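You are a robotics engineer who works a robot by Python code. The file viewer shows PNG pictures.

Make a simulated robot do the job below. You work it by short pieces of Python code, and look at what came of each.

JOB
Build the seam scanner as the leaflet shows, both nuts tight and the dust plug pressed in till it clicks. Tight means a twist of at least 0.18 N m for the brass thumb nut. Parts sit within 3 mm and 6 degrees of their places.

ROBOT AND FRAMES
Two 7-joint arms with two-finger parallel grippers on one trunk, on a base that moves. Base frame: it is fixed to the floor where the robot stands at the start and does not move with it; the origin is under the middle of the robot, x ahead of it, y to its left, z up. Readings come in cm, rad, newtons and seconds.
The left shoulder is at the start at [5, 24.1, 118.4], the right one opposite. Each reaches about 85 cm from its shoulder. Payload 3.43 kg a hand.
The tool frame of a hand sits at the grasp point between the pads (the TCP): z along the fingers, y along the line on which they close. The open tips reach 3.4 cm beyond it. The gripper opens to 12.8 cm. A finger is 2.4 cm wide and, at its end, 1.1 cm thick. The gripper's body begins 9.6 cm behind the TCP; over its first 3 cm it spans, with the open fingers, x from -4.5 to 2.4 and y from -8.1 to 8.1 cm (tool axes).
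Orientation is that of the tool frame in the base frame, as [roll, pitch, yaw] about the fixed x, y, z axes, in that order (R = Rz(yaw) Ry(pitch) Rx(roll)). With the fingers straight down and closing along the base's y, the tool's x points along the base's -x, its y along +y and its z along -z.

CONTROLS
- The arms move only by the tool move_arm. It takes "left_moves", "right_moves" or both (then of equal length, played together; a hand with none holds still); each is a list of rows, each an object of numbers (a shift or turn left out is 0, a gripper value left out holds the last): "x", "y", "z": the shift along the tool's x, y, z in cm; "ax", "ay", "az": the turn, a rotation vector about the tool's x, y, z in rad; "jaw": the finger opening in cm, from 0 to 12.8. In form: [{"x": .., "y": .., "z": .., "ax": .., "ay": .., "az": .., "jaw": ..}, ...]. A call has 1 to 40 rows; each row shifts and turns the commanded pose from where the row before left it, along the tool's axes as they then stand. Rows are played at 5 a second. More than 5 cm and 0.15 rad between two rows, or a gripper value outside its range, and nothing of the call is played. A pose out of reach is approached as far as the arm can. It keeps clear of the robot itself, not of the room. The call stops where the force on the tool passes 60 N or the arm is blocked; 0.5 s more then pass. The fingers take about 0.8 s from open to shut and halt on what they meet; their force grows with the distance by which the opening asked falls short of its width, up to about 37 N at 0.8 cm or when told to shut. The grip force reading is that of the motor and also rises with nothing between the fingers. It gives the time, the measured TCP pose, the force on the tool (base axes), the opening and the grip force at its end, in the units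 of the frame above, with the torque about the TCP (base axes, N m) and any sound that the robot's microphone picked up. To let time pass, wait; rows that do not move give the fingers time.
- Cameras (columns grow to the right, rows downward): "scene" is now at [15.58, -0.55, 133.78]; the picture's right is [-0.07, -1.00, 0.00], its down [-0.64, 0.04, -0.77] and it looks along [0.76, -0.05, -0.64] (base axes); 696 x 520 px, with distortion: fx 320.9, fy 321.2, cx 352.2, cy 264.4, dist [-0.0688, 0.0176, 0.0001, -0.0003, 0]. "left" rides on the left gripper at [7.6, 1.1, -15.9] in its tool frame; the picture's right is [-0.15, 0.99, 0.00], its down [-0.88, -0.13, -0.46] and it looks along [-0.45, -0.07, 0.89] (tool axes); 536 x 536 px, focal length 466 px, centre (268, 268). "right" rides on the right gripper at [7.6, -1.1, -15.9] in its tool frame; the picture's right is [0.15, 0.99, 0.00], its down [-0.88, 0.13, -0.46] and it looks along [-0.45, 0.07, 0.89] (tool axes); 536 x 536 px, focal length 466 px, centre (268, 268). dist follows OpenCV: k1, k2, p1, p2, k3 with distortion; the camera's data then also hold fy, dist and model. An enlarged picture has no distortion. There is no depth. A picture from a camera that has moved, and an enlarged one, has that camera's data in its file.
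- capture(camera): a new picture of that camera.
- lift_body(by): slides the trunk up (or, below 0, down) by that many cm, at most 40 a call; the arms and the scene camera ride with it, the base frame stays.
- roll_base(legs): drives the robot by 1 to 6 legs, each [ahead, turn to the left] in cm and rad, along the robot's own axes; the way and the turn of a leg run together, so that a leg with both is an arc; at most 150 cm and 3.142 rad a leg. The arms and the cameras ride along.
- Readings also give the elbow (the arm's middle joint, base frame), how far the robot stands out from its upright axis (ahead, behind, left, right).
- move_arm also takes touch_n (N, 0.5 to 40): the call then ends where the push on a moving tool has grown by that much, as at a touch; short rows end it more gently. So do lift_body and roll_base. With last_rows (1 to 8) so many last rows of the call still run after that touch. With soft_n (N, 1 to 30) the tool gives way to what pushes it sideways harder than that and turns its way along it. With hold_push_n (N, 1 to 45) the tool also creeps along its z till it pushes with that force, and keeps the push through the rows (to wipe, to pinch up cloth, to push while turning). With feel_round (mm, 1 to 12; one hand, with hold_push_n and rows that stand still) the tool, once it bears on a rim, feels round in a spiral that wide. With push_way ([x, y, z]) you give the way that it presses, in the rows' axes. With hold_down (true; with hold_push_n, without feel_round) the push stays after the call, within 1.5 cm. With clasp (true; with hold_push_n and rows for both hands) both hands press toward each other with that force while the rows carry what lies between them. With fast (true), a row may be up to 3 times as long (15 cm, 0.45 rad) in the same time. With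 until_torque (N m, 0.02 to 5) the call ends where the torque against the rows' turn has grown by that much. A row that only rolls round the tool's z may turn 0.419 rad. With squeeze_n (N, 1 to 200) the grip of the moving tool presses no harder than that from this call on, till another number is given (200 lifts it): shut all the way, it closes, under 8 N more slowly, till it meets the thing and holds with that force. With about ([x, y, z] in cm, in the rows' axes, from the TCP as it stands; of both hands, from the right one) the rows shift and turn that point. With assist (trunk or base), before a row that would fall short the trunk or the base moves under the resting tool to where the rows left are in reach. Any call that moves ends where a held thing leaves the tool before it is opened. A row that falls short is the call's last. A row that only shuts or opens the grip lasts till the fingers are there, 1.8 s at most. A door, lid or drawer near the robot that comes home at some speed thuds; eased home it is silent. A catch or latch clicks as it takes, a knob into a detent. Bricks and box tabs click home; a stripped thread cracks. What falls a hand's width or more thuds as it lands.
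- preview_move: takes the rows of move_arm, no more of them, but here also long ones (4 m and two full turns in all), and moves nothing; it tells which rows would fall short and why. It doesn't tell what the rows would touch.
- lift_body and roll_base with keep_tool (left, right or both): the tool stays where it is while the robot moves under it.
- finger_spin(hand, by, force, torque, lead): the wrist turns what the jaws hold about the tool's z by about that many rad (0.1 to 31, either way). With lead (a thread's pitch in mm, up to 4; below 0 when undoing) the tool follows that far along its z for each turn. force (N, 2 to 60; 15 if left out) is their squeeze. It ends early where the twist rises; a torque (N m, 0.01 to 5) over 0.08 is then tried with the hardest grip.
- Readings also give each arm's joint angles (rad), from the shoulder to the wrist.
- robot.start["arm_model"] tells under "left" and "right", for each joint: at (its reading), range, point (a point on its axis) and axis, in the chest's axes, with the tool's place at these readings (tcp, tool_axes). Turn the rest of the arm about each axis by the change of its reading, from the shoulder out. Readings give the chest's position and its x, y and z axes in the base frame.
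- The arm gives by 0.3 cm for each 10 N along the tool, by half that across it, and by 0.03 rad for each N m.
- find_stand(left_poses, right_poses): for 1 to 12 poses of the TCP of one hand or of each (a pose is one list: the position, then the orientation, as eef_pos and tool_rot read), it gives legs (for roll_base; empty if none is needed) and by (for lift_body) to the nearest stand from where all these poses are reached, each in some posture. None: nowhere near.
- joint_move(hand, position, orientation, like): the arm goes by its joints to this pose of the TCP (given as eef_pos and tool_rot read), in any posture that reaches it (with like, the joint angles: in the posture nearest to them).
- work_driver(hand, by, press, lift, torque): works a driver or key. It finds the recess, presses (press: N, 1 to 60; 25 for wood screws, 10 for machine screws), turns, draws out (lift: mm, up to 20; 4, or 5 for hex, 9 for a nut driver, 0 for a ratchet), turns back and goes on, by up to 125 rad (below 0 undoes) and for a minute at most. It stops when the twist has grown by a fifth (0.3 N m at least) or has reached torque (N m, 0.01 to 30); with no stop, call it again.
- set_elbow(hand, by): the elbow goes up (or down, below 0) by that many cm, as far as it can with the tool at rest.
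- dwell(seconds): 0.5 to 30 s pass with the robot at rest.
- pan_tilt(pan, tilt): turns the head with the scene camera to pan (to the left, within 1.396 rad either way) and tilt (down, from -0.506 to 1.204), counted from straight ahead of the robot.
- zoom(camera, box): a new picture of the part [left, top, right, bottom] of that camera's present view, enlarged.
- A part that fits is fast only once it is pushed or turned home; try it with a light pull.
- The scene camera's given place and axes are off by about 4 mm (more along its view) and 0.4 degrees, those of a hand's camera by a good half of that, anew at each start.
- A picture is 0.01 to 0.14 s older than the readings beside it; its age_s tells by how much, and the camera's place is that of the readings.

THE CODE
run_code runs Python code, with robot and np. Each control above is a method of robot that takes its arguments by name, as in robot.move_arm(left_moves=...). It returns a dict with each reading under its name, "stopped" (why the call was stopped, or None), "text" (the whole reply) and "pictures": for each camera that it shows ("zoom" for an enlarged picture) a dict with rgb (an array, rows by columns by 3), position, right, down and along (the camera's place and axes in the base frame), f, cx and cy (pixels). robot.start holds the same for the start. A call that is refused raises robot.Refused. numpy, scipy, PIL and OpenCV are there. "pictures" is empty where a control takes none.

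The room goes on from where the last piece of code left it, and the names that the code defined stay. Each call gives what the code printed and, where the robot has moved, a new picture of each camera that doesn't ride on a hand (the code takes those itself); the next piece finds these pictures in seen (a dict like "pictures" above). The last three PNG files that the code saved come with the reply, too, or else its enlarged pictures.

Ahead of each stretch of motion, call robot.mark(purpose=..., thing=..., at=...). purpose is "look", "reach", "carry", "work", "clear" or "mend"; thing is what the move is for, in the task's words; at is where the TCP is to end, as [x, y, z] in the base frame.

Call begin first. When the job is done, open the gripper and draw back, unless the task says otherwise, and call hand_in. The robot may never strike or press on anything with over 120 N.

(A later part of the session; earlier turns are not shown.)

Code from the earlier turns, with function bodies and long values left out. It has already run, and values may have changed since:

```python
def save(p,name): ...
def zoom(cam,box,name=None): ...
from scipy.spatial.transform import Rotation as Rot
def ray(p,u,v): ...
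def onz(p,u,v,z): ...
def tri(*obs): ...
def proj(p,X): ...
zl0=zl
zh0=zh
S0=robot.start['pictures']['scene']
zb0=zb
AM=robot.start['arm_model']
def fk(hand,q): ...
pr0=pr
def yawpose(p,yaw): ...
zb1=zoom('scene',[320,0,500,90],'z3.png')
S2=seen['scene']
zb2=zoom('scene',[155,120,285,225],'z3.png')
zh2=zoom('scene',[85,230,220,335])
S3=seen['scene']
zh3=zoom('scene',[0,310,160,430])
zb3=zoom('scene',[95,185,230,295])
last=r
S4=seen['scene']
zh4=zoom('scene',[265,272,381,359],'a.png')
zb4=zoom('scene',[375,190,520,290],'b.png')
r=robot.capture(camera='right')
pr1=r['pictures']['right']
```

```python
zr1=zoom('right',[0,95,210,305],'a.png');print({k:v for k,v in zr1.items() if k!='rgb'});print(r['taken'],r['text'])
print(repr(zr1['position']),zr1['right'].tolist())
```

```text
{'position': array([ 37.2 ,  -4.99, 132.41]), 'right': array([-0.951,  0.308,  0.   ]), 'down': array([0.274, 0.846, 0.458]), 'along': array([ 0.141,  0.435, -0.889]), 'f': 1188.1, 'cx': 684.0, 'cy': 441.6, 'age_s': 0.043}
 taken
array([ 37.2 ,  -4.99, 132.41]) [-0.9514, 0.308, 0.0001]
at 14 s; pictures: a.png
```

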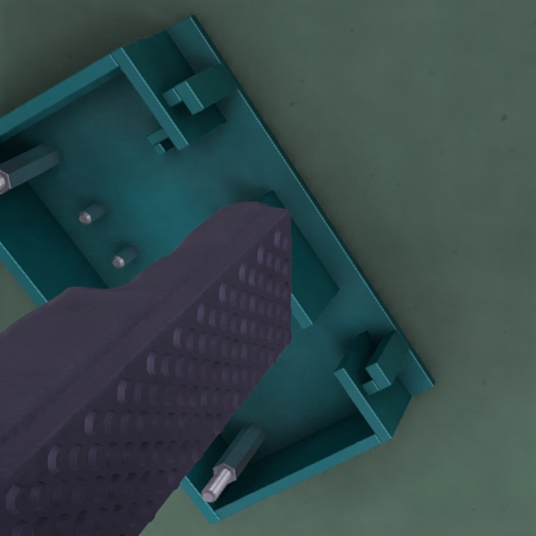

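```python
from scipy.optimize import least_squares
OBS=[]  # (cam, viewkey, pic, name, u, v, sigma_px)
def add(cam,view,p,d,s=1.5):
    for n,(u,v) in d.items(): OBS.append((cam,view,{k:x for k,x in p.items() if k!='rgb'},n,u,v,s))
add('scene','s0',zh0,dict(studL=(127,153),studR=(515,95),pinLb=(226,239),pinLf=(230,279),pinR1=(397,208),pinR2=(451,200),baseFL=(112,456),baseFR=(613,367),wallFL=(90,348),wallFR=(607,263),wallBL=(84,161),wallBR=(552,91),midL=(263,320),midR=(405,295),lwR=(200,331),rwL=(497,279)))
add('scene','s2',zh2,dict(studL=(72,212),studR=(461,32),pinLb=(230,254),pinLf=(245,287),pinR1=(395,169),pinR2=(446,144),baseFL=(182,479),baseFR=(644,229),wallFL=(101,398),wallFR=(593,145),wallBL=(39,233),wallBR=(502,17),midL=(275,309),midR=(411,240),lwR=(211,341),rwL=(495,197)))
add('scene','s3',zh3,dict(studR=(436,78),pinLb=(185,320),pinLf=(193,366),pinR1=(377,210),pinR2=(435,177),baseFR=(633,272),wallFR=(564,207),wallBR=(500,42),midL=(189,429),midR=(353,332),rwL=(450,275)))
add('scene','s4',zh4,dict(studL=(138,91),studR=(583,92),pinLb=(241,196),pinLf=(234,246),pinR1=(436,192),pinR2=(499,192),baseFL=(66,428),wallFL=(49,316),wallFR=(645,318),wallBL=(102,85),wallBR=(635,87),midL=(242,317),midR=(406,317),lwR=(170,316),rwL=(513,318)))
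add('left','l0',zl0,dict(studL=(453,364),pinLb=(368,308),pinLf=(359,271),pinR1=(235,345),pinR2=(191,357),baseFL=(427,119),baseFR=(47,220),wallFL=(451,189),wallFR=(47,294),wallBL=(492,364),midL=(317,224),midR=(205,254),lwR=(367,211),rwL=(136,272)))
add('right','r1',zr1,dict(studL=(208,496),pinR1=(118,262),pinR2=(84,217),baseFL=(433,385),baseFR=(191,16),wallFL=(390,437),wallFR=(120,48),wallBL=(215,523),midL=(313,323),lwR=(343,367),rwL=(187,144)))
add('scene','s0',zb0,dict(camh1=(368,258),camh2=(392,247),lash1=(506,216),lash2=(523,204),nut1=(443,179),nut2=(532,177),lidBL=(103,213),lidFR=(310,351),yL=(353,139),yR=(523,119),ytL=(431,102),ytR=(456,99),gtL=(324,175),gtR=(352,172),plug=(601,250)))
add('scene','s1',zb1,dict(camh1=(365,115),camh2=(393,100),lash1=(520,61),lash2=(543,44),nut1=(458,13),nut2=(558,13),lidBL=(76,65),lidFR=(295,236),plug=(622,104),sock=(229,162)))
add('scene','s2',zb2,dict(camh1=(411,262),camh2=(438,241),lash1=(558,171),lash2=(576,152),nut1=(487,146),nut2=(588,119),lidBL=(76,299),lidFR=(383,392),lidFL=(203,469),lidBR=(245,235),yL=(362,124),yR=(557,53),ytL=(436,55),ytR=(466,48),gtL=(323,175),gtR=(357,164),sock=(280,347)))
add('scene','s3',zb3,dict(camh1=(460,211),camh2=(494,182),lidBL=(90,239),lidFR=(422,367),lidFL=(198,474),lidBR=(293,154),yL=(428,26),gtL=(359,112),gtR=(399,97),sock=(303,314)))
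add('scene','s4',zb4,dict(camh1=(336,285),camh2=(372,274),lash1=(530,251),lash2=(558,238),nut1=(465,185),nut2=(584,200),lidBL=(26,174),lidFR=(240,393),lidFL=(44,393),lidBR=(192,174),yL=(354,120),yR=(586,120),ytL=(462,86),ytR=(497,86),gtL=(298,170),gtR=(335,170),sock=(170,307),plug=(648,316)))
CAL={c:np.zeros(6) for c in ['scene','left','right']}
def corr(p,e):
    B=np.array([p['right'],p['down'],p['along']]).T
    U,_,Vt=np.linalg.svd(B);B=U@Vt
    q=dict(p);q['position']=np.array(p['position'])+B@e[:3]
    B2=B@Rot.from_rotvec(e[3:]).as_matrix();q['right'],q['down'],q['along']=B2.T
    return q
PT={}
def ba(verbose=True,extra=None):
    names=sorted({o[3] for o in OBS});names=[n for n in names if len({o[1] for o in OBS if o[3]==n})>1]
    views=sorted({o[1] for o in OBS});cams=['scene','left','right']
    for n in names:
        if n not in PT: PT[n]=tri(*[(o[2],o[4],o[5]) for o in OBS if o[3]==n])[0]
    groups={}
    for o in OBS:
        if o[3] in names: groups.setdefault((o[0],o[1],o[2]['f'],o[2]['cx'],o[2]['cy']),[]).append(o)
    sc=np.array([[.3,.3,.5,.006,.006,.006],[.18,.18,.28,.0035,.0035,.0035],[.18,.18,.28,.0035,.0035,.0035]])
    sv=np.array([.03,.03,.03,.0007,.0007,.0007])
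    def un(x): return x[:18].reshape(3,6),x[18:18+6*len(views)].reshape(-1,6),x[18+6*len(views):].reshape(-1,3)
    def f(x,rep=False):
        C,V,X=un(x);res=[(C/sc).ravel(),(V/sv).ravel()]
        for k,g in groups.items():
            q=corr(g[0][2],C[cams.index(k[0])]+V[views.index(k[1])])
            e=proj(q,X[[names.index(o[3]) for o in g]])-np.array([[o[4]+.5,o[5]+.5] for o in g])
            res.append((e/np.array([[o[6]] for o in g])).ravel())
            if rep: print(k[1],'rms %.2f'%np.sqrt((e**2).mean()),[(o[3],ee.round(1).tolist()) for o,ee in zip(g,e) if np.abs(ee).max()>2.2*o[6]])
        if extra: res.append(extra(dict(zip(names,X)),dict(zip(cams,C))))
        return np.concatenate(res)
    x0=np.concatenate([np.concatenate([CAL[c] for c in cams]),np.zeros(6*len(views)),np.concatenate([PT[n] for n in names])])
    s=least_squares(f,x0,x_scale='jac',max_nfev=20)
    C,V,X=un(s.x);sd=np.sqrt(np.diag(np.linalg.inv(s.jac.T@s.jac)));sC,sV,sX=un(sd)
    for i,c in enumerate(cams): CAL[c]=C[i].copy();print(c,C[i][:3],np.degrees(C[i][3:]),'+-',sC[i][:3],np.degrees(sC[i][3:]))
    f(s.x,True)
    for i,n in enumerate(names):
        PT[n]=X[i].copy()
        if verbose is True or (verbose and n in verbose): print(n,X[i],sX[i].round(2))
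ba()
```

```text
scene [ 0.032 -0.218 -0.193] [-0.163 -0.284  0.252] +- [0.092 0.16  0.13 ] [0.113 0.099 0.079]
left [-0.048  0.098 -0.22 ] [-0.145  0.046 -0.09 ] +- [0.138 0.137 0.18 ] [0.15  0.15  0.139]
right [ 0.177 -0.041  0.225] [0.045 0.121 0.106] +- [0.133 0.137 0.177] [0.149 0.155 0.149]
s0 rms 0.65 []
s2 rms 0.63 []
s3 rms 0.54 []
s4 rms 0.82 []
l0 rms 0.70 []
r1 rms 0.63 []
s0 rms 0.59 []
s1 rms 0.70 []
s2 rms 0.51 []
s3 rms 0.47 []
s4 rms 0.65 []
baseFL [53.775 12.08  85.35 ] [0.17 0.13 0.24]
baseFR [56.383 -4.665 85.269] [0.16 0.12 0.22]
camh1 [ 80.959 -17.788  89.278] [0.33 0.16 0.28]
camh2 [ 82.058 -19.474  89.261] [0.34 0.16 0.28]
gtL [ 85.875 -15.795  92.076] [0.38 0.16 0.29]
gtR [ 85.941 -17.488  92.142] [0.38 0.16 0.29]
lash1 [ 84.86  -26.943  89.28 ] [0.58 0.23 0.41]
lash2 [ 85.938 -28.353  89.407] [0.6  0.24 0.42]
lidBL [91.796 -2.681 86.24 ] [0.36 0.18 0.29]
lidBR [ 93.089 -11.493  86.22 ] [0.47 0.17 0.35]
lidFL [75.182 -5.132 86.075] [0.3  0.15 0.29]
lidFR [ 76.404 -13.901  86.056] [0.29 0.15 0.28]
lwR [55.401  8.844 89.382] [0.17 0.12 0.23]
midL [55.719  6.82  89.366] [0.15 0.12 0.21]
midR [56.525  2.229 89.271] [0.16 0.12 0.21]
nut1 [ 92.15  -25.145  87.694] [0.68 0.24 0.45]
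nut2 [ 91.821 -30.984  87.673] [0.69 0.28 0.45]
pinLb [61.859  8.79  86.93 ] [0.18 0.13 0.22]
pinLf [59.887  8.504 86.922] [0.17 0.13 0.22]
pinR1 [63.011  2.716 86.882] [0.18 0.13 0.22]
pinR2 [63.338  0.722 86.87 ] [0.18 0.13 0.22]
plug [ 80.793 -31.551  89.293] [0.67 0.31 0.49]
rwL [56.965 -0.781 89.297] [0.16 0.11 0.21]
sock [ 80.345 -10.52   87.523] [0.31 0.15 0.28]
studL [62.168 11.684 91.064] [0.2  0.14 0.24]
studR [64.225 -1.774 91.048] [0.2  0.13 0.22]
wallBL [63.513 13.541 89.569] [0.21 0.15 0.25]
wallBR [66.231 -3.176 89.404] [0.21 0.13 0.23]
wallFL [54.903 12.254 89.362] [0.17 0.13 0.23]
wallFR [57.522 -4.502 89.312] [0.16 0.11 0.21]
yL [ 94.539 -19.403  89.537] [0.47 0.18 0.32]
yR [ 96.438 -31.333  89.457] [0.9  0.33 0.54]
ytL [ 94.59  -24.282  92.015] [0.84 0.26 0.5 ]
ytR [ 95.62  -26.217  91.533] [0.87 0.28 0.51]
at 14 s; pictures: none, as the robot has not moved
```

```python
from scipy.interpolate import make_interp_spline, BSpline
def Rof(rpy): return Rot.from_euler('xyz',rpy).as_matrix()
def Rdown(psi): return Rof([np.pi,0,psi])
def pose(h='right'): return np.array(last[h+'_eef_pos'],float),Rof(last[h+'_tool_rot'])
def plan(ctrl,R1=None,jaw=None,h='right',v=4.0,w=0.13,rspan=(0,1),jspan=(0,1),nmin=2,start=None):
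    p0,R0=start if start else pose(h)
    if R1 is None: R1=R0
    C=np.array([p0]+[np.array(c,float) for c in ctrl]);k=min(2,len(C)-1)
    kn=np.r_[[0]*k,np.linspace(0,1,len(C)-k+1),[1]*k]
    P=BSpline(kn,C,k)(np.linspace(0,1,600));L=np.r_[0,np.cumsum(np.linalg.norm(np.diff(P,axis=0),axis=1))]
    s=L/L[-1] if L[-1]>1e-6 else np.linspace(0,1,600)
    rv=Rot.from_matrix(R0.T@R1).as_rotvec();ang=np.linalg.norm(rv)
    a=np.clip((s-rspan[0])/(rspan[1]-rspan[0]),0,1);a=.6*a+.4*a*a*(3-2*a)
    cost=np.r_[0,np.cumsum(np.maximum(np.diff(L)/v,np.diff(a)*ang/w)+1e-9)]
    T=cost[-1];n=max(nmin,int(np.ceil(T+2)))
    wts=np.minimum(1,np.minimum((np.arange(n)+1)/3,(n-np.arange(n))/3));tt=np.cumsum(wts)/wts.sum()*T
    rows=[];pp,Rp=p0,R0;j0=last[h+'_finger_gap'];poses=[]
    for t in tt:
        p=np.array([np.interp(t,cost,P[:,i]) for i in range(3)]);R=R0@Rot.from_rotvec(rv*np.interp(t,cost,a)).as_matrix()
        d=Rp.T@(p-pp);r=Rot.from_matrix(Rp.T@R).as_rotvec()
        row=dict(zip(['x','y','z','ax','ay','az'],[float(x) for x in np.r_[d,r]]))
        if jaw is not None:
            f=np.clip((np.interp(t,cost,s)-jspan[0])/(jspan[1]-jspan[0]),0,1);row['jaw']=float(np.clip(j0+(jaw-j0)*f,0,12.8))
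        rows.append(row);pp,Rp=p,R;poses.append((p,R))
    plan.poses=poses
    return rows
def rep(r,h='right'):
    R=Rof(r[h+'_tool_rot'])
    print('t',r['time_s'],'stop:',r['stopped'],'| pos',np.array(r[h+'_eef_pos']),'psi %.3f'%np.arctan2(R[1,0],R[0,0]),'zax',R[:2,2],'F',r[h+'_contact_force'],'M',r[h+'_moment'],'gap',r[h+'_finger_gap'],'gf',r[h+'_grip_force'],'\n   elbow',r[h+'_elbow'],'q',r[h+'_joint angles'],'chest z',r['chest position'][2])
    known=set(robot.start.keys())
    ex={k:v for k,v in r.items() if k not in known}
    if ex: print('   ',ex)
def mv(rows,h='right',**kw):
    global last
    last=robot.move_arm(**{h+'_moves':rows},**kw);rep(last,h);return last
def simik(poses,h='right',q=None,every=4):
    q=np.array(last[h+'_joint angles'] if q is None else q,float)
    Rc=np.array(last['chest axes']).T;pc=np.array(last['chest position']);rg=np.array(AM[h]['range'])
    for i,(p,R) in enumerate(poses):
        pt=Rc.T@(p-pc);Rt=Rc.T@R
        for it in range(30):
            pp,RR,P,A=fk(h,q);e=np.r_[(pt-pp)/100,Rot.from_matrix(Rt@RR.T).as_rotvec()*.3]
            if np.linalg.norm(e)<1e-4: break
            J=np.vstack([np.cross(A,(pp-P)/100).T,A.T*.3]);q=np.clip(q+J.T@np.linalg.solve(J@J.T+1e-4*np.eye(6),e),rg[:,0],rg[:,1])
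        if i%every==0 or i==len(poses)-1: print(i,p.round(1),q.round(2),'elb',(Rc@P[3]+pc).round(1),'err %.4f'%np.linalg.norm(e))
    return q
c4=corr(zb4,CAL['scene']);c2=corr(zb2,CAL['scene'])
for n,uv in dict(h1=(530,251),h2=(558,238),TL=(501,246),TB=(552,223),TR=(586,241),TF=(533,266)).items(): print(n,onz(c4,uv[0]+.5,uv[1]+.5,89.2))
for psi in [2.25,-0.89]:
    rows=plan([[72,0,110],[85.6,-27.7,103],[85.6,-27.7,97]],Rdown(psi),jaw=4.6,rspan=(0,.9),jspan=(0,.6))
    print(len(rows));simik(plan.poses)
    print(robot.preview_move(right_moves=rows))
```

```text
h1 [ 85.048 -26.973  89.2  ]
h2 [ 86.278 -28.431  89.2  ]
TL [ 85.233 -25.674  89.2  ]
TB [ 87.45  -28.332  89.2  ]
TR [ 86.24  -29.706  89.2  ]
TF [ 83.907 -26.948  89.2  ]
20
0 [ 40.9   2.2 116.3] [-0.27  2.41  0.99  2.2  -0.62  1.47 -1.99] elb [ 58.5 -22.2 141.3] err 0.0000
4 [ 54.7   0.3 113.4] [-0.18  2.06  0.66  2.15 -0.92  1.64 -1.87] elb [ 63.5 -28.2 133.6] err 0.0000
8 [ 66.7  -3.4 110.5] [-0.02  1.76  0.42  1.97 -1.23  1.86 -1.68] elb [ 65.6 -32.  124.9] err 0.0000
12 [ 76.7 -10.6 107.4] [-0.51  1.45  1.03  1.75 -1.59  2.01 -1.56] elb [ 65.4 -34.  116.1] err 0.0342
16 [ 83.5 -23.4 102.9] [-1.13  1.25  1.57  1.53 -1.74  1.98 -1.57] elb [ 61.3 -40.1 114.9] err 0.0000
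19 [ 85.6 -27.7  97. ] [-1.15  1.17  1.45  1.43 -1.77  1.81 -1.69] elb [ 59.8 -41.6 113.9] err 0.0001
{'stopped': None, 'text': 'every row is in reach', 'every row is in reach': '', 'pictures': {}}
19
0 [ 40.9   2.2 116.3] [-0.28  2.4   1.    2.2  -0.62  1.47 -2.03] elb [ 58.6 -22.1 141.2] err 0.0000
4 [ 54.4   0.4 113.5] [-0.32  2.01  0.84  2.15 -0.95  1.71 -2.52] elb [ 64.8 -27.3 131.6] err 0.0000
8 [ 68.4  -4.2 110. ] [-0.48  1.64  0.95  1.93 -1.33  1.98 -3.  ] elb [ 66.4 -31.4 121.2] err 0.0843
12 [ 78.9 -14.1 106.4] [-0.99  1.41  1.46  1.67 -1.59  2.01 -3.  ] elb [ 64.2 -36.1 116.4] err 0.3424
16 [ 85.  -26.4 100.4] [-1.15  1.26  1.57  1.37 -1.71  1.93 -3.  ] elb [ 61.3 -40.  115.1] err 0.5430
18 [ 85.6 -27.7  97. ] [-1.15  1.23  1.48  1.34 -1.7   1.83 -3.  ] elb [ 60.9 -40.5 114.7] err 0.5565
{'stopped': None, 'text': 'right hand would fall short: row 8, 9, 10, 11, 12, 13, 14, 15, 16, 17 (row 8: joint 6, 7 at its end (1 is at the shoulder); short by 0.7 cm and 0.017 rad; another posture of the arm reaches the last pose; with assist the robot looks for a place from which the rows are in reach)', 'right hand would fall short': 'row 8, 9, 10, 11, 12, 13, 14, 15, 16, 17 (row 8: joint 6, 7 at its end (1 is at the shoulder); short by 0.7 cm and 0.017 rad; another posture of the arm reaches the last pose; with assist the robot looks for a place from which the rows are in reach)', 'pictures': {}}
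at 14 s; pictures: scene
```

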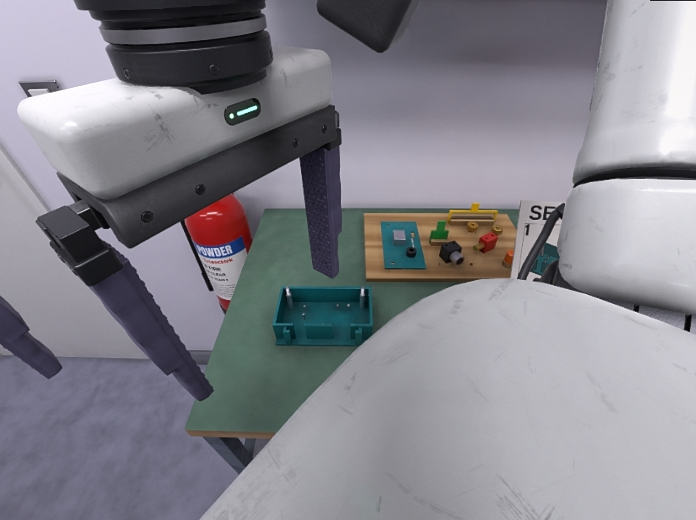

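```python
robot.mark(purpose='reach',thing='red laser module',at=[85.6,-27.7,90.7])
last=robot.lift_body(by=4.2);rep(last)
rows=plan([[62,1.5,106]],Rdown(3.3),jaw=7.0)
simik(plan.poses)
mv(rows)
def cap(cam='right',name=None):
    p=robot.capture(camera=cam)['pictures'][cam]
    if name: save(p,name)
    return p
p=cap('right','a.png')
```

```text
t 14.9 stop: None | pos [ 39.66   2.32 120.75] psi -2.032 zax [-0.001  0.   ] F [-0.5, -0.1, 0.0] M [0.0, 0.04, -0.02] gap 12.81 gf 0.0 
   elbow [57.74, -21.57, 146.57] q [-0.278, 2.447, 1.023, 2.192, -0.592, 1.452, -1.993] chest z 122.51
0 [ 40.7   2.3 120. ] [-0.28  2.41  0.99  2.21 -0.62  1.45 -1.98] elb [ 58.4 -22.  145.5] err 0.0000
4 [ 50.8   1.9 113.4] [-0.26  2.18  0.64  2.26 -0.92  1.43 -1.75] elb [ 62.6 -25.6 140.1] err 0.0000
8 [ 60.9   1.5 106.7] [-0.27  1.99  0.35  2.14 -1.2   1.4  -1.56] elb [ 65.1 -27.9 134.7] err 0.0000
9 [ 62.    1.5 106. ] [-0.28  1.97  0.32  2.12 -1.22  1.39 -1.56] elb [ 65.3 -28.  134.3] err 0.0000
t 17.2 stop: None | pos [ 61.87   1.48 106.03] psi -2.985 zax [-0.005  0.004] F [0.0, 0.4, 0.6] M [0.0, 0.02, -0.02] gap 6.99 gf 0.0 
   elbow [65.13, -27.98, 134.75] q [-0.271, 1.986, 0.312, 2.117, -1.213, 1.377, -1.555] chest z 122.51
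    {"right joints allow a turn about the tool's z of": [4.887, -1.396]}
at 17 s; pictures: scene, a.png
```

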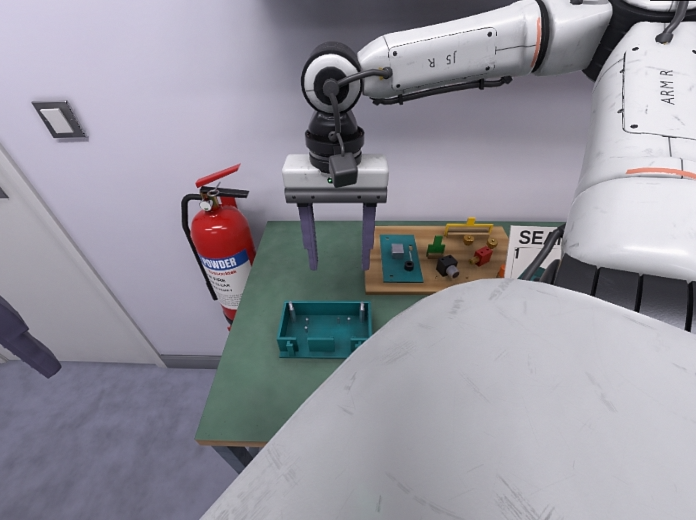

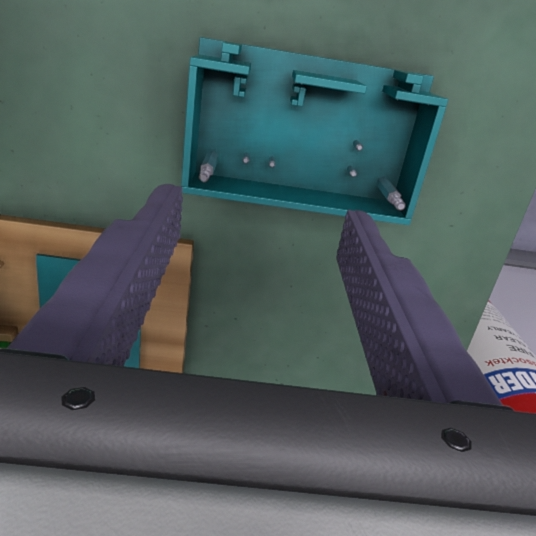

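```python
zr2=zoom('right',[175,0,455,280],'a.png');zr2a=zoom('right',[180,30,330,180],'b.png');zr2b=zoom('right',[310,60,460,210],'c.png')
zs5=zoom('scene',[265,140,415,290]);zh5=zoom('scene',[268,285,384,372]);pose5=pose()
```

```text
at 17 s; pictures: a.png, b.png, c.png
```

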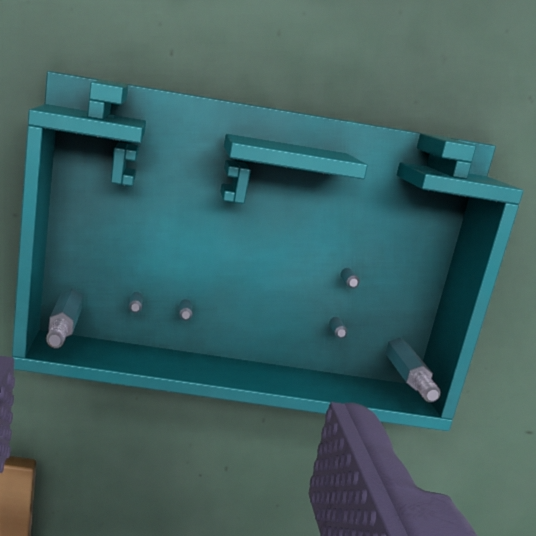

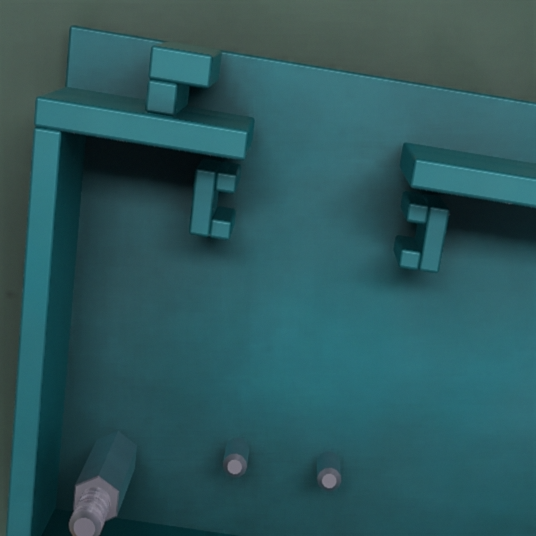

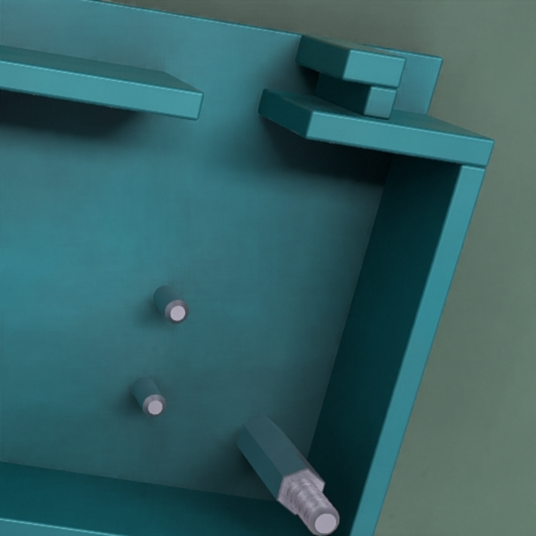

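```python
add('right','r2',zr2a,dict(studR=(84,527),pinR2=(234.5,466),pinR1=(329,480),baseFR=(71,27),wallFR=(37,98),rwL=(248,131),midR=(416,160)),s=2)
add('right','r2',zr2b,dict(studL=(325,523),pinLb=(154.5,407),pinLf=(177.5,312.5),baseFL=(442,58),wallFL=(493,141),lwR=(312,110),midL=(202,93)),s=2)
add('right','r2',zr2,dict(wallBL=(449,431),wallBR=(13,371)))
ba()
save(zs5,'a.png');save(zh5,'b.png')
```

```text
scene [ 0.023 -0.201 -0.206] [-0.143 -0.296  0.238] +- [0.079 0.144 0.122] [0.107 0.081 0.069]
left [-0.074  0.08  -0.292] [-0.15   0.081 -0.088] +- [0.131 0.131 0.171] [0.144 0.142 0.133]
right [ 0.249 -0.022  0.313] [0.048 0.022 0.151] +- [0.105 0.116 0.153] [0.134 0.123 0.12 ]
s0 rms 0.67 []
s2 rms 0.64 []
s3 rms 0.64 []
s4 rms 0.80 []
l0 rms 0.82 []
r1 rms 0.82 []
s0 rms 0.59 []
s1 rms 0.71 []
s2 rms 0.51 []
s3 rms 0.48 []
s4 rms 0.65 []
r2 rms 0.54 []
r2 rms 0.62 []
r2 rms 1.16 []
baseFL [53.772 12.101 85.351] [0.09 0.08 0.19]
baseFR [56.37  -4.647 85.292] [0.08 0.07 0.18]
camh1 [ 80.938 -17.755  89.314] [0.26 0.1  0.26]
camh2 [ 82.037 -19.441  89.297] [0.27 0.11 0.26]
gtL [ 85.851 -15.761  92.112] [0.31 0.11 0.27]
gtR [ 85.916 -17.453  92.179] [0.32 0.11 0.27]
lash1 [ 84.84  -26.905  89.318] [0.54 0.2  0.4 ]
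lash2 [ 85.918 -28.314  89.446] [0.56 0.21 0.4 ]
lidBL [91.77  -2.65  86.278] [0.3  0.12 0.27]
lidBR [ 93.064 -11.459  86.259] [0.41 0.12 0.33]
lidFL [75.157 -5.107 86.11 ] [0.25 0.1  0.27]
lidFR [ 76.384 -13.871  86.091] [0.23 0.1  0.26]
lwR [55.377  8.85  89.409] [0.09 0.08 0.18]
midL [55.7    6.829 89.389] [0.09 0.08 0.18]
midR [56.439  2.229 89.369] [0.08 0.07 0.18]
nut1 [ 92.131 -25.107  87.733] [0.64 0.2  0.43]
nut2 [ 91.803 -30.944  87.713] [0.65 0.24 0.44]
pinLb [61.861  8.819 86.934] [0.1  0.09 0.19]
pinLf [59.872  8.525 86.941] [0.1  0.08 0.19]
pinR1 [62.999  2.732 86.902] [0.1  0.08 0.19]
pinR2 [63.312  0.74  86.904] [0.1  0.08 0.19]
plug [ 80.774 -31.513  89.33 ] [0.62 0.29 0.47]
rwL [56.877 -0.778 89.403] [0.08 0.07 0.18]
sock [ 80.322 -10.49   87.558] [0.25 0.1  0.26]
studL [62.143 11.705 91.094] [0.11 0.09 0.19]
studR [64.204 -1.76  91.08 ] [0.1  0.08 0.19]
wallBL [63.667 13.629 89.416] [0.13 0.1  0.2 ]
wallBR [66.388 -3.111 89.272] [0.11 0.08 0.2 ]
wallFL [54.877 12.26  89.39 ] [0.09 0.08 0.18]
wallFR [57.463 -4.487 89.384] [0.08 0.07 0.18]
yL [ 94.516 -19.366  89.575] [0.4  0.12 0.3 ]
yR [ 96.412 -31.288  89.502] [0.86 0.3  0.53]
ytL [ 94.564 -24.242  92.056] [0.81 0.22 0.48]
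ytR [ 95.594 -26.176  91.574] [0.83 0.24 0.5 ]
at 17 s; pictures: a.png, b.png
```

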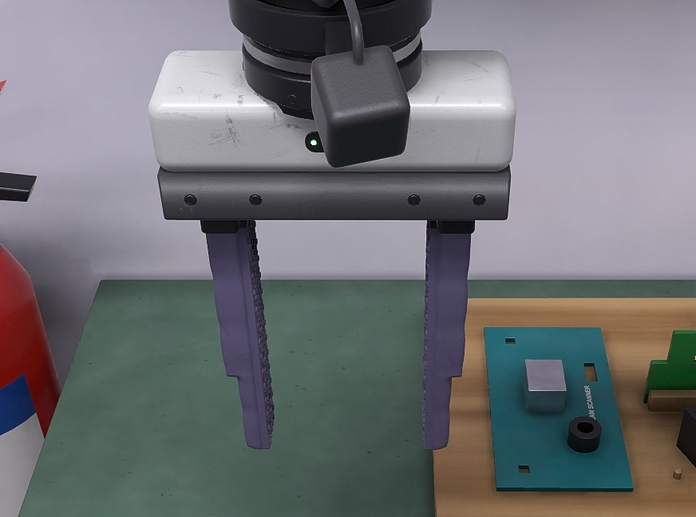

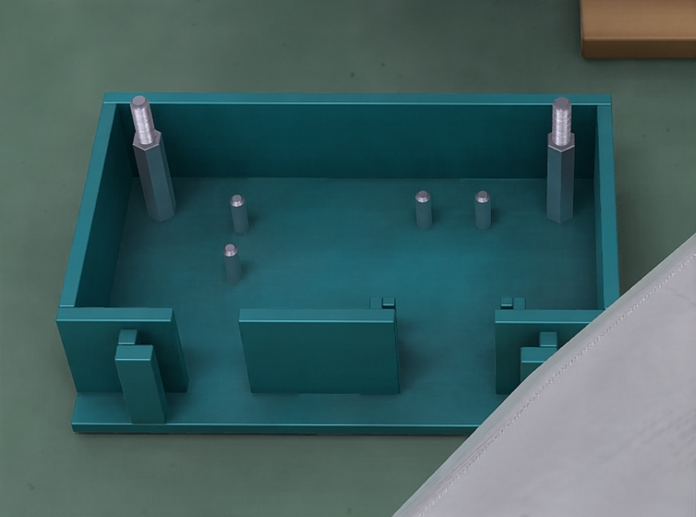

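```python
add('scene','s5',zh5,dict(studL=(139,101),studR=(561,103),pinLb=(237,198),pinLf=(230,247),pinR1=(422,194),pinR2=(482,195),baseFL=(71,425),wallFL=(56,321),wallBL=(104,93),wallBR=(611,95),midL=(239,322),midR=(395,322),lwR=(171,321),rwL=(496,322)))
def elbowq(dz,h='right'):
    q=np.array(last[h+'_joint angles'],float);p0,R0,P,A=fk(h,q);z=P[3][2]+dz
    for it in range(300):
        pp,RR,P,A=fk(h,q);e=np.r_[(p0-pp)/100,Rot.from_matrix(R0@RR.T).as_rotvec()*.3,np.clip(z-P[3][2],-.3,.3)/100]
        Je=np.cross(A,(P[3]-P)/100)[:,2];Je[3:]=0
        J=np.vstack([np.cross(A,(pp-P)/100).T,A.T*.3,Je]);q=q+J.T@np.linalg.solve(J@J.T+1e-5*np.eye(7),e)
    return q
for dz in [6,10]:
    q=elbowq(dz);print('dz',dz,q)
    rows=plan([[78,-6,104],[85.6,-27.7,101],[85.6,-27.7,96]],Rdown(2.27),jaw=4.6,rspan=(0,.9),jspan=(0,.6));q=simik(plan.poses,q=q)
    rows=plan([[85.6,-27.7,101],[78,-6,100],[61,8.6,99],[61,8.6,90]],Rdown(3.3),start=plan.poses[-1]);q=simik(plan.poses,q=q)
    rows=plan([[61,8.6,99],[78,-6,100],[95.5,-25,101],[95.5,-25,93]],Rdown(1.72),start=plan.poses[-1]);q=simik(plan.poses,q=q)
```

```text
dz 6 [-0.179  2.214  0.092  2.117 -1.054  1.16  -1.661]
0 [ 63.    0.9 105.9] [-0.15  2.19  0.05  2.1  -1.07  1.17 -1.68] elb [ 62.2 -27.3 140.1] err 0.0000
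4 [ 74.7  -6.7 104.2] [ 0.12  2.08 -0.39  1.85 -1.12  1.22 -1.73] elb [ 62.2 -32.4 137.2] err 0.0000
8 [ 82.7 -19.4 102.1] [ 0.34  2.13 -0.87  1.61 -1.01  1.14 -1.74] elb [ 60.2 -35.7 137.2] err 0.0000
12 [ 85.6 -27.7  96. ] [ 0.42  2.05 -1.17  1.43 -0.95  1.02 -1.85] elb [ 61.1 -36.8 134.4] err 0.0000
0 [ 85.5 -27.5  97.2] [ 0.42  2.07 -1.15  1.44 -0.94  1.04 -1.86] elb [ 60.7 -36.9 134.9] err 0.0000
4 [ 81.3 -15.6 100.4] [ 0.28  2.07 -0.77  1.67 -1.08  1.13 -1.7 ] elb [ 61.5 -34.8 136. ] err 0.0000
8 [73.7 -2.8 99.8] [-0.13  1.91 -0.11  1.84 -1.3   1.25 -1.53] elb [ 65.3 -30.3 132.3] err 0.0000
12 [63.   6.9 96.8] [-0.71  2.2   0.37  1.96 -1.25  1.02 -1.44] elb [ 65.8 -18.9 135.6] err 0.0000
15 [61.   8.6 90. ] [-0.96  2.31  0.42  1.92 -1.34  0.83 -1.43] elb [ 65.9 -13.4 133.5] err 0.0000
0 [61.   8.6 91.3] [-0.92  2.3   0.42  1.94 -1.32  0.86 -1.42] elb [ 65.8 -14.1 134. ] err 0.0000
4 [68.6  2.1 99.4] [-0.44  2.01  0.19  1.92 -1.27  1.18 -1.39] elb [ 65.9 -25.8 134. ] err 0.0000
8 [ 79.9  -8.3 100.1] [ 0.17  1.86 -0.42  1.67 -1.3   1.31 -1.36] elb [ 64.6 -33.2 130.9] err 0.0000
12 [ 90.4 -19.5 100.3] [ 0.21  1.85 -0.6   1.19 -1.17  1.34 -1.41] elb [ 64.6 -33.6 130.1] err 0.0000
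16 [ 95.5 -25.   93. ] [ 0.18  1.48 -0.23  0.73 -1.59  1.47 -1.43] elb [ 66.3 -31.7 119.6] err 0.0001
dz 10 [-0.17   2.396 -0.024  2.117 -0.898  1.004 -1.78 ]
0 [ 63.    0.9 105.9] [-0.15  2.38 -0.06  2.1  -0.91  1.01 -1.8 ] elb [ 59.3 -25.1 144.3] err 0.0000
4 [ 74.7  -6.7 104.2] [-0.01  2.26 -0.43  1.85 -0.93  1.05 -1.84] elb [ 60.4 -29.3 141.6] err 0.0000
8 [ 82.7 -19.4 102.1] [ 0.16  2.22 -0.86  1.61 -0.84  1.03 -1.83] elb [ 60.  -33.  139.9] err 0.0000
12 [ 85.6 -27.7  96. ] [ 0.24  2.09 -1.13  1.43 -0.8   0.94 -1.93] elb [ 61.5 -34.8 136.1] err 0.0000
0 [ 85.5 -27.5  97.2] [ 0.25  2.11 -1.11  1.44 -0.79  0.97 -1.94] elb [ 61.1 -34.9 136.7] err 0.0000
4 [ 81.3 -15.6 100.4] [ 0.09  2.18 -0.74  1.67 -0.91  1.   -1.79] elb [ 61.1 -31.9 139.1] err 0.0000
8 [73.7 -2.8 99.8] [-0.24  2.19 -0.24  1.84 -1.03  0.99 -1.66] elb [ 63.2 -26.2 139. ] err 0.0000
12 [63.   6.9 96.8] [-0.63  2.39  0.18  1.96 -1.07  0.84 -1.54] elb [ 63.1 -16.1 139.8] err 0.0000
15 [61.   8.6 90. ] [-0.88  2.48  0.24  1.92 -1.16  0.66 -1.51] elb [ 63.4 -10.4 136.8] err 0.0000
0 [61.   8.6 91.3] [-0.84  2.47  0.24  1.94 -1.14  0.69 -1.5 ] elb [ 63.3 -11.2 137.5] err 0.0000
4 [68.6  2.1 99.4] [-0.41  2.26 -0.02  1.92 -1.04  0.94 -1.51] elb [ 63.3 -22.3 139.8] err 0.0000
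8 [ 79.9  -8.3 100.1] [-0.12  2.13 -0.43  1.67 -0.98  1.04 -1.5 ] elb [ 63.1 -28.8 138. ] err 0.0000
12 [ 90.4 -19.5 100.3] [-0.09  2.   -0.6   1.19 -0.85  1.17 -1.52] elb [ 64.5 -30.6 134.2] err 0.0001
16 [ 95.5 -25.   93. ] [-0.67  1.76 -0.08  0.73 -0.87  1.22 -1.52] elb [ 67.2 -29.2 125.7] err 0.0000
at 17 s; pictures: none, as the robot has not moved
```

```python
last=robot.set_elbow(hand='right',by=8);rep(last)
rows=plan([[78,-6,104],[85.65,-27.65,102],[85.65,-27.65,95.5]],Rdown(2.28),jaw=4.4,rspan=(0,.85),jspan=(0,.6))
mv(rows)
p=cap('right','a.png')
def zat(X,half,name=None,cam='right',p=None):
    p=p or cap(cam);u,v=proj(corr(p,CAL[cam]),X);H,W=p['rgb'].shape[:2]
    hx=half;hy=half*H/W
    u=np.clip(u,hx,W-hx);v=np.clip(v,hy,H-hy)
    return zoom(cam,[int(round(x)) for x in (u-hx,v-hy,u+hx,v+hy)],name)
zr3=zat([85.3,-27.3,88.5],70,'b.png')
```

```text
t 18.2 stop: None | pos [ 61.98   1.58 106.1 ] psi -2.982 zax [0.003 0.004] F [1.3, 0.3, 0.4] M [0.02, 0.01, 0.0] gap 6.99 gf 0.1 
   elbow [60.36, -25.57, 142.6] q [-0.171, 2.309, 0.031, 2.121, -0.984, 1.077, -1.712] chest z 122.62
t 21.3 stop: None | pos [ 85.61 -27.96  95.41] psi 2.279 zax [-0.007 -0.006] F [-0.3, -0.6, -0.4] M [-0.03, -0.02, -0.01] gap 4.32 gf 0.0 
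   elbow [61.49, -35.8, 134.89] q [0.318, 2.053, -1.147, 1.422, -0.876, 0.974, -1.895] chest z 122.61
    {"right joints allow a turn about the tool's z of": [5.934, -1.222]}
at 21 s; pictures: scene, a.png, b.png
```

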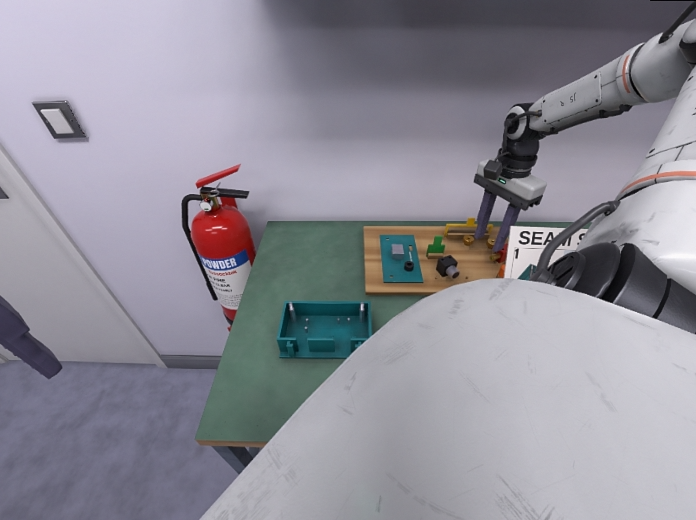

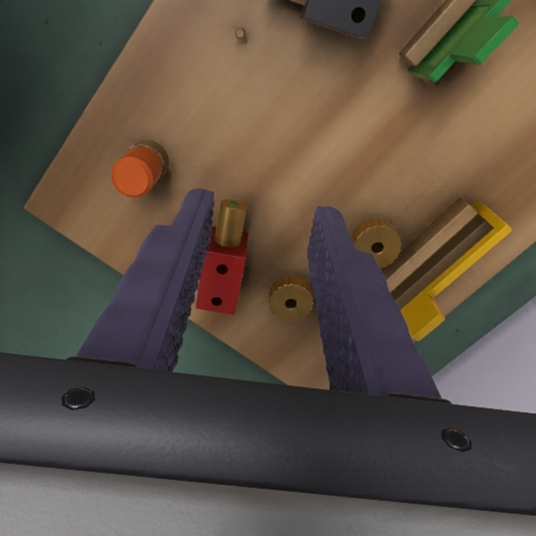

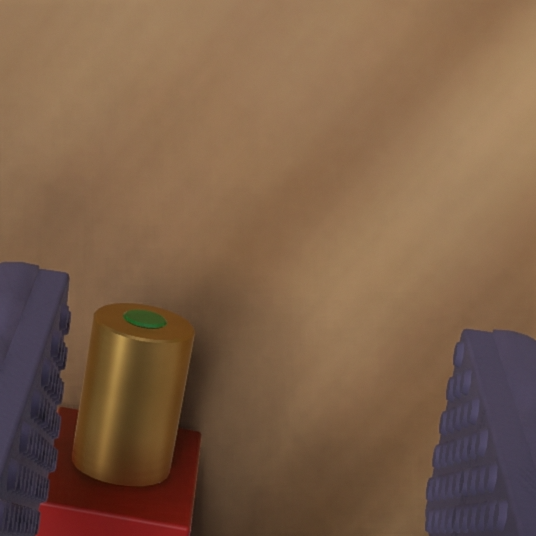

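```python
print(last['text'])
pr3=p;c=corr(p,CAL['right'])
for n in ['lash1','lash2','nut1','nut2','plug','camh2','gtL','gtR','yL']: print(n,proj(c,PT[n]))
print(onz(c,222,269,89.3),onz(c,216,301,89.3))
zb6=zoom('scene',[420,200,530,285],'a.png')
zr3=zoom('right',[170,180,320,330],'b.png')
zr3b=zoom('right',[260,170,520,350],'c.png')
```

```text
time_s: 21.3
left_eef_pos: [26.66, 20.99, 120.25]
left_tool_rot: [-3.141, 0.0, -2.034]
left_contact_force: [-0.3, -0.7, 0.4]
left_moment: [-0.04, 0.0, 0.03]
left_finger_gap: 12.79
left_grip_force: 0.1
left_joint angles: [1.925, 0.319, -1.293, 1.695, 1.974, -1.895, 1.491]
left_elbow: [-0.14, 29.66, 133.61]
right_eef_pos: [85.61, -27.96, 95.41]
right_tool_rot: [-3.133, 0.0, 2.279]
right_contact_force: [-0.3, -0.6, -0.4]
right_moment: [-0.03, -0.02, -0.01]
right_finger_gap: 4.32
right_grip_force: 0.0
right_joint angles: [0.318, 2.053, -1.147, 1.422, -0.876, 0.974, -1.895]
right_elbow: [61.49, -35.8, 134.89]
right joints allow a turn about the tool's z of: [5.934, -1.222]
trunk travel left (down, up): [-39.7, 0.4]
robot x, y, heading: [13.94, -13.92, 1.107]
stands out: [41.6, 28.0, 38.2, 75.5]
chest position: [13.84, -14.06, 122.61]
chest axes: [[0.4448, 0.8957, 0.0], [-0.8957, 0.4448, 0.0], [0.0, 0.0, 1.0]]
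head pan, tilt: [-0.949, 0.75]
lash1 [265.24  183.131]
lash2 [258.154 218.453]
nut1 [378.385 251.492]
nut2 [292.469 307.076]
plug [136.019 182.428]
camh2 [357.58   14.891]
gtL [517.886  26.82 ]
gtR [477.311  62.567]
yL [510.481 231.064]
[ 86.813 -31.641  89.3  ] [ 88.005 -33.231  89.3  ]
at 21 s; pictures: a.png, b.png, c.png
```

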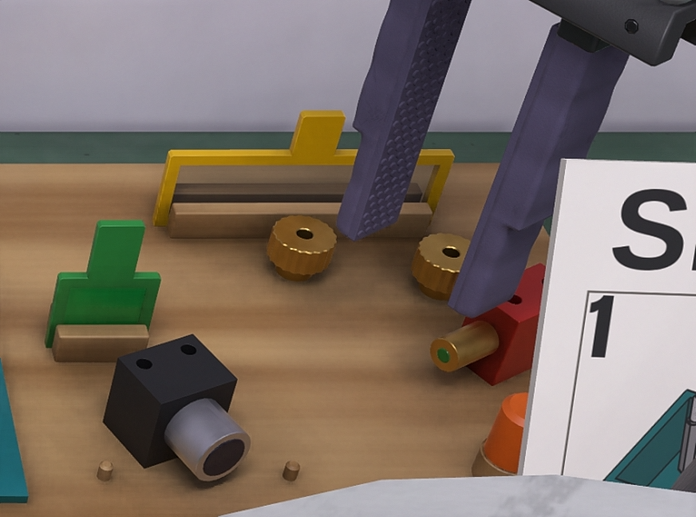

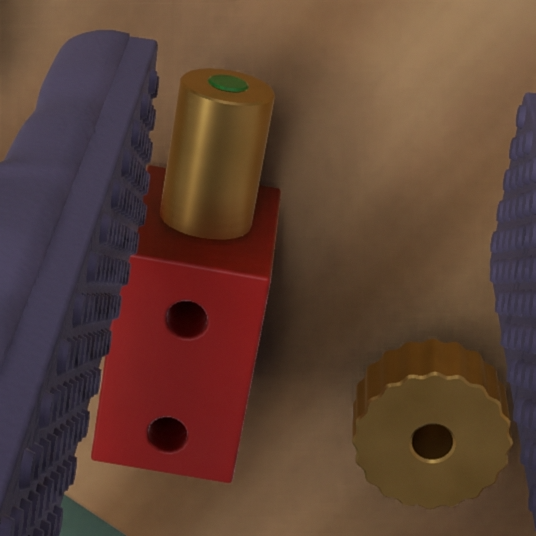

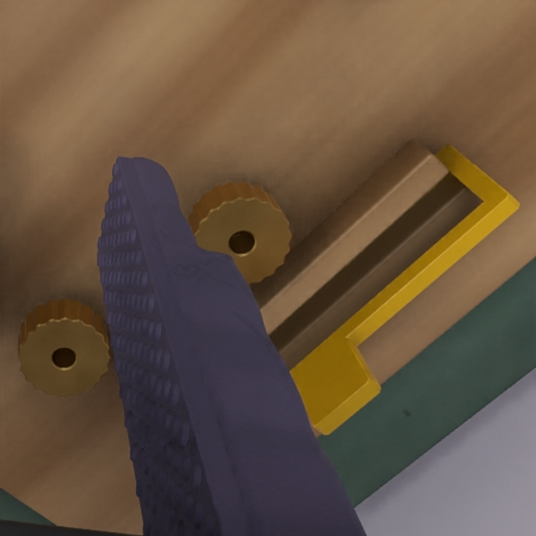

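```python
zr3c=zoom('right',[290,0,530,240],'a.png');zr3d=zoom('right',[90,120,190,220],'b.png')
add('right','r3',zr3,dict(nut2=(432.5,442),lasA=(186,320),lasB=(167,434)))
add('right','r3',zr3b,dict(nut1=(242,243)))
add('scene','s6',zb6,dict(nut1=(304,234),nut2=(451,252),camh1=(144,364),camh2=(188,350),lasA=(515,298)))
ba(verbose=['nut1','nut2','lasA','camh1','camh2','pinLf'])
c=corr(zr3,CAL['right'])
for n,uv in dict(A=(186,320),B=(167,434),FR=(269,278),BR=(232,483),BL=(92,459)).items(): print(n,onz(c,uv[0]+.5,uv[1]+.5,89.25))
```

```text
scene [ 0.03  -0.222 -0.126] [-0.221 -0.368  0.226] +- [0.075 0.137 0.115] [0.098 0.067 0.058]
left [-0.053  0.053 -0.281] [-0.127  0.117 -0.122] +- [0.129 0.131 0.17 ] [0.143 0.139 0.13 ]
right [0.275 0.022 0.31 ] [0.086 0.086 0.073] +- [0.102 0.107 0.15 ] [0.133 0.12  0.116]
s0 rms 0.73 []
s2 rms 0.72 []
s3 rms 0.66 []
s4 rms 0.65 []
l0 rms 0.86 []
r1 rms 0.82 []
s0 rms 0.64 []
s1 rms 0.77 []
s2 rms 0.51 []
s3 rms 0.47 []
s4 rms 0.68 []
r2 rms 0.72 []
r2 rms 0.68 []
r2 rms 1.32 []
s5 rms 0.66 []
r3 rms 1.67 []
r3 rms 0.81 []
s6 rms 2.35 [('lasA', [-6.6, 0.8])]
camh1 [ 81.025 -17.662  89.139] [0.21 0.09 0.24]
camh2 [ 82.112 -19.346  89.126] [0.22 0.09 0.24]
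lasA [ 86.954 -31.747  89.205] [0.11 0.09 0.22]
nut1 [ 92.074 -24.986  87.613] [0.13 0.08 0.22]
nut2 [ 91.702 -30.844  87.636] [0.12 0.09 0.22]
pinLf [59.856  8.591 86.892] [0.09 0.07 0.19]
A [ 86.924 -31.666  89.25 ]
B [ 88.143 -33.227  89.25 ]
FR [ 87.215 -30.288  89.25 ]
BR [ 89.432 -33.08   89.25 ]
BL [ 87.714 -34.404  89.25 ]
at 21 s; pictures: a.png, b.png
```

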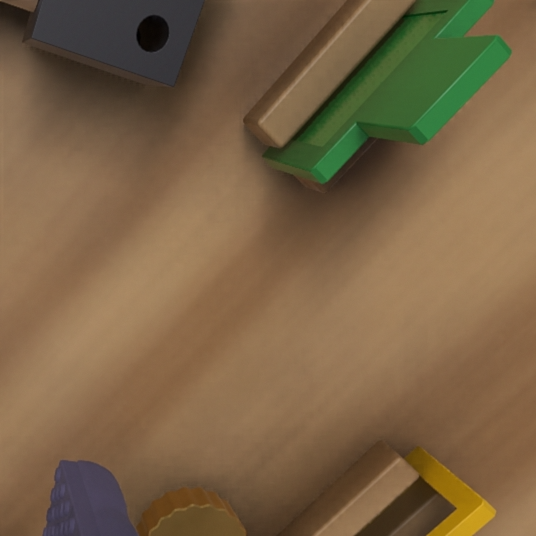

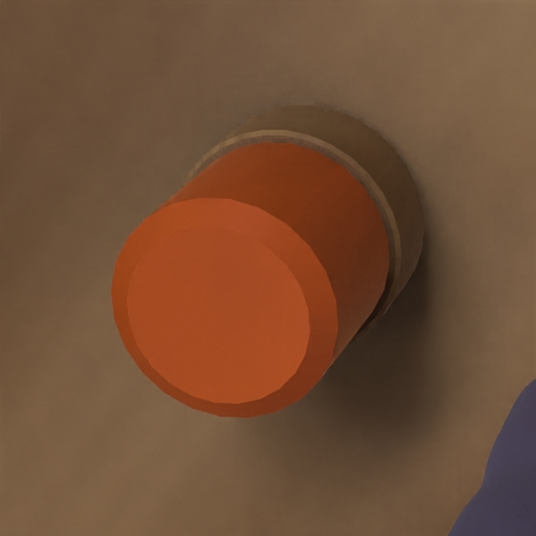

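```python
OBS[:]=[o for o in OBS if not(o[1]=='s6' and o[3]=='lasA')]
add('right','r3',zr3c,dict(camh2=(152,34)));add('right','r3',zr3d,dict(plug=(218,313)),s=3)
robot.mark(purpose='reach',thing='red laser module',at=[87.4,-32.3,90.7])
G=np.array([87.53,-32.47,0])+0.2*np.array([np.cos(2.24),np.sin(2.24),0])
mv(plan([G+[0,0,95],G+[0,0,93.2]],Rdown(2.24),jaw=3.2,v=2))
zr4=zoom('right',[170,140,370,340],'a.png')
```

```text
t 22.7 stop: None | pos [ 87.41 -32.06  93.35] psi 2.244 zax [ 0.    -0.001] F [-0.4, -0.5, -0.4] M [0.0, 0.0, -0.01] gap 3.19 gf 0.1 
   elbow [62.16, -36.32, 133.02] q [0.377, 1.988, -1.279, 1.276, -0.812, 0.965, -2.019] chest z 122.61
    {"right joints allow a turn about the tool's z of": [5.934, -1.047]}
at 23 s; pictures: scene, a.png
```

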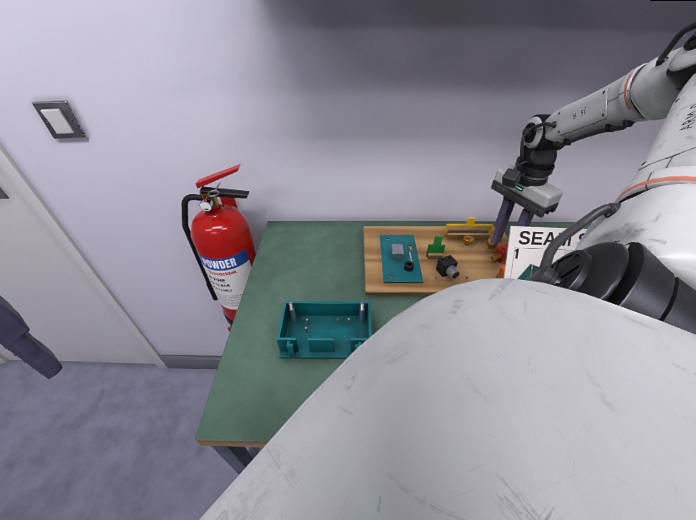

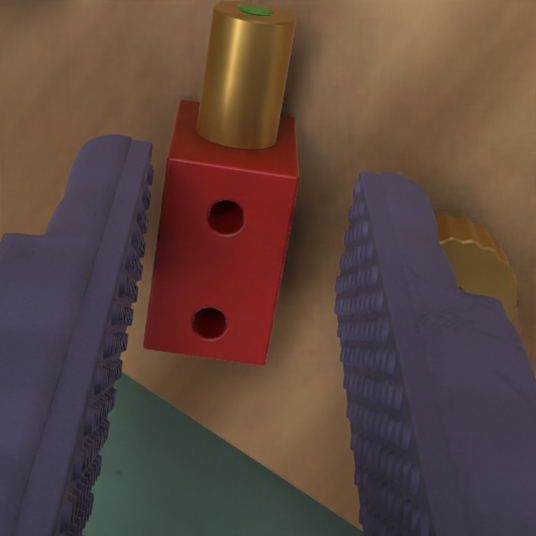

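```python
def intool(p,u,v,zt,h='right',ps=None):
    P,R=ps or pose(h);o,d=ray(corr(p,CAL[h]),u+.5,v+.5);o=R.T@(o-P);d=R.T@d
    return o+d*(zt-o[2])/d[2]
add('right','r4',zr4,dict(lasA=(226,217),lasB=(209,323),lasFR=(298,177),lasBR=(265,365),lasBL=(143,348)))
add('right','r3',zr3,dict(lasFR=(269,278),lasBR=(232,483),lasBL=(92,459)))
ba(verbose=['nut1','nut2','lasA','lasB','lasFR','lasBR','lasBL','camh1','camh2','pinLf','plug'])
print('tips',intool(zr4,153,143,3.4),intool(zr4,360,172,3.4))
P,R=pose()
for n in ['lasA','lasB','lasFR','lasBR','lasBL','nut2']: print(n,R.T@(PT[n]-P))
print('cam in tool',R.T@(zr4['position']-P))
```

```text
scene [ 0.02  -0.188 -0.216] [-0.121 -0.296  0.228] +- [0.071 0.133 0.115] [0.089 0.065 0.057]
left [-0.074  0.073 -0.319] [-0.16   0.089 -0.086] +- [0.129 0.131 0.17 ] [0.143 0.139 0.13 ]
right [ 0.247 -0.048  0.307] [-0.006  0.021  0.185] +- [0.1   0.106 0.15 ] [0.131 0.118 0.111]
s0 rms 0.67 []
s2 rms 0.71 []
s3 rms 0.68 []
s4 rms 0.71 []
l0 rms 0.85 []
r1 rms 0.84 []
s0 rms 0.57 []
s1 rms 0.62 []
s2 rms 0.52 []
s3 rms 0.48 []
s4 rms 0.81 []
r2 rms 0.58 []
r2 rms 0.58 []
r2 rms 1.27 []
s5 rms 0.70 []
r3 rms 0.44 []
r3 rms 0.17 []
s6 rms 0.44 []
r3 rms 0.12 []
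r3 rms 1.78 []
r4 rms 0.47 []
camh1 [ 80.943 -17.74   89.338] [0.21 0.08 0.23]
camh2 [ 82.08  -19.429  89.294] [0.08 0.07 0.18]
lasA [ 88.678 -34.181  83.427] [0.17 0.2  0.52]
lasB [ 90.479 -36.505  82.751] [0.22 0.27 0.6 ]
lasBL [ 90.045 -38.277  82.325] [0.22 0.32 0.65]
lasBR [ 92.156 -36.302  82.783] [0.26 0.27 0.6 ]
lasFR [ 89.042 -32.408  83.489] [0.16 0.16 0.49]
nut1 [ 91.849 -25.006  87.926] [0.12 0.08 0.21]
nut2 [ 91.483 -30.796  87.936] [0.11 0.09 0.21]
pinLf [59.883  8.533 86.954] [0.09 0.06 0.18]
plug [ 80.484 -31.425  89.565] [0.08 0.08 0.18]
tips [ 1.185 -1.796  3.4  ] [1.18  1.517 3.4  ]
lasA [-2.439 -0.327  9.925]
lasB [-5.378 -0.367 10.604]
lasFR [-1.279  1.063  9.861]
lasBR [-6.265  1.07  10.573]
lasBL [-6.492 -1.812 11.032]
nut2 [-1.546  3.974  5.414]
cam in tool [  7.593  -1.255 -15.817]
at 23 s; pictures: none, as the robot has not moved
```

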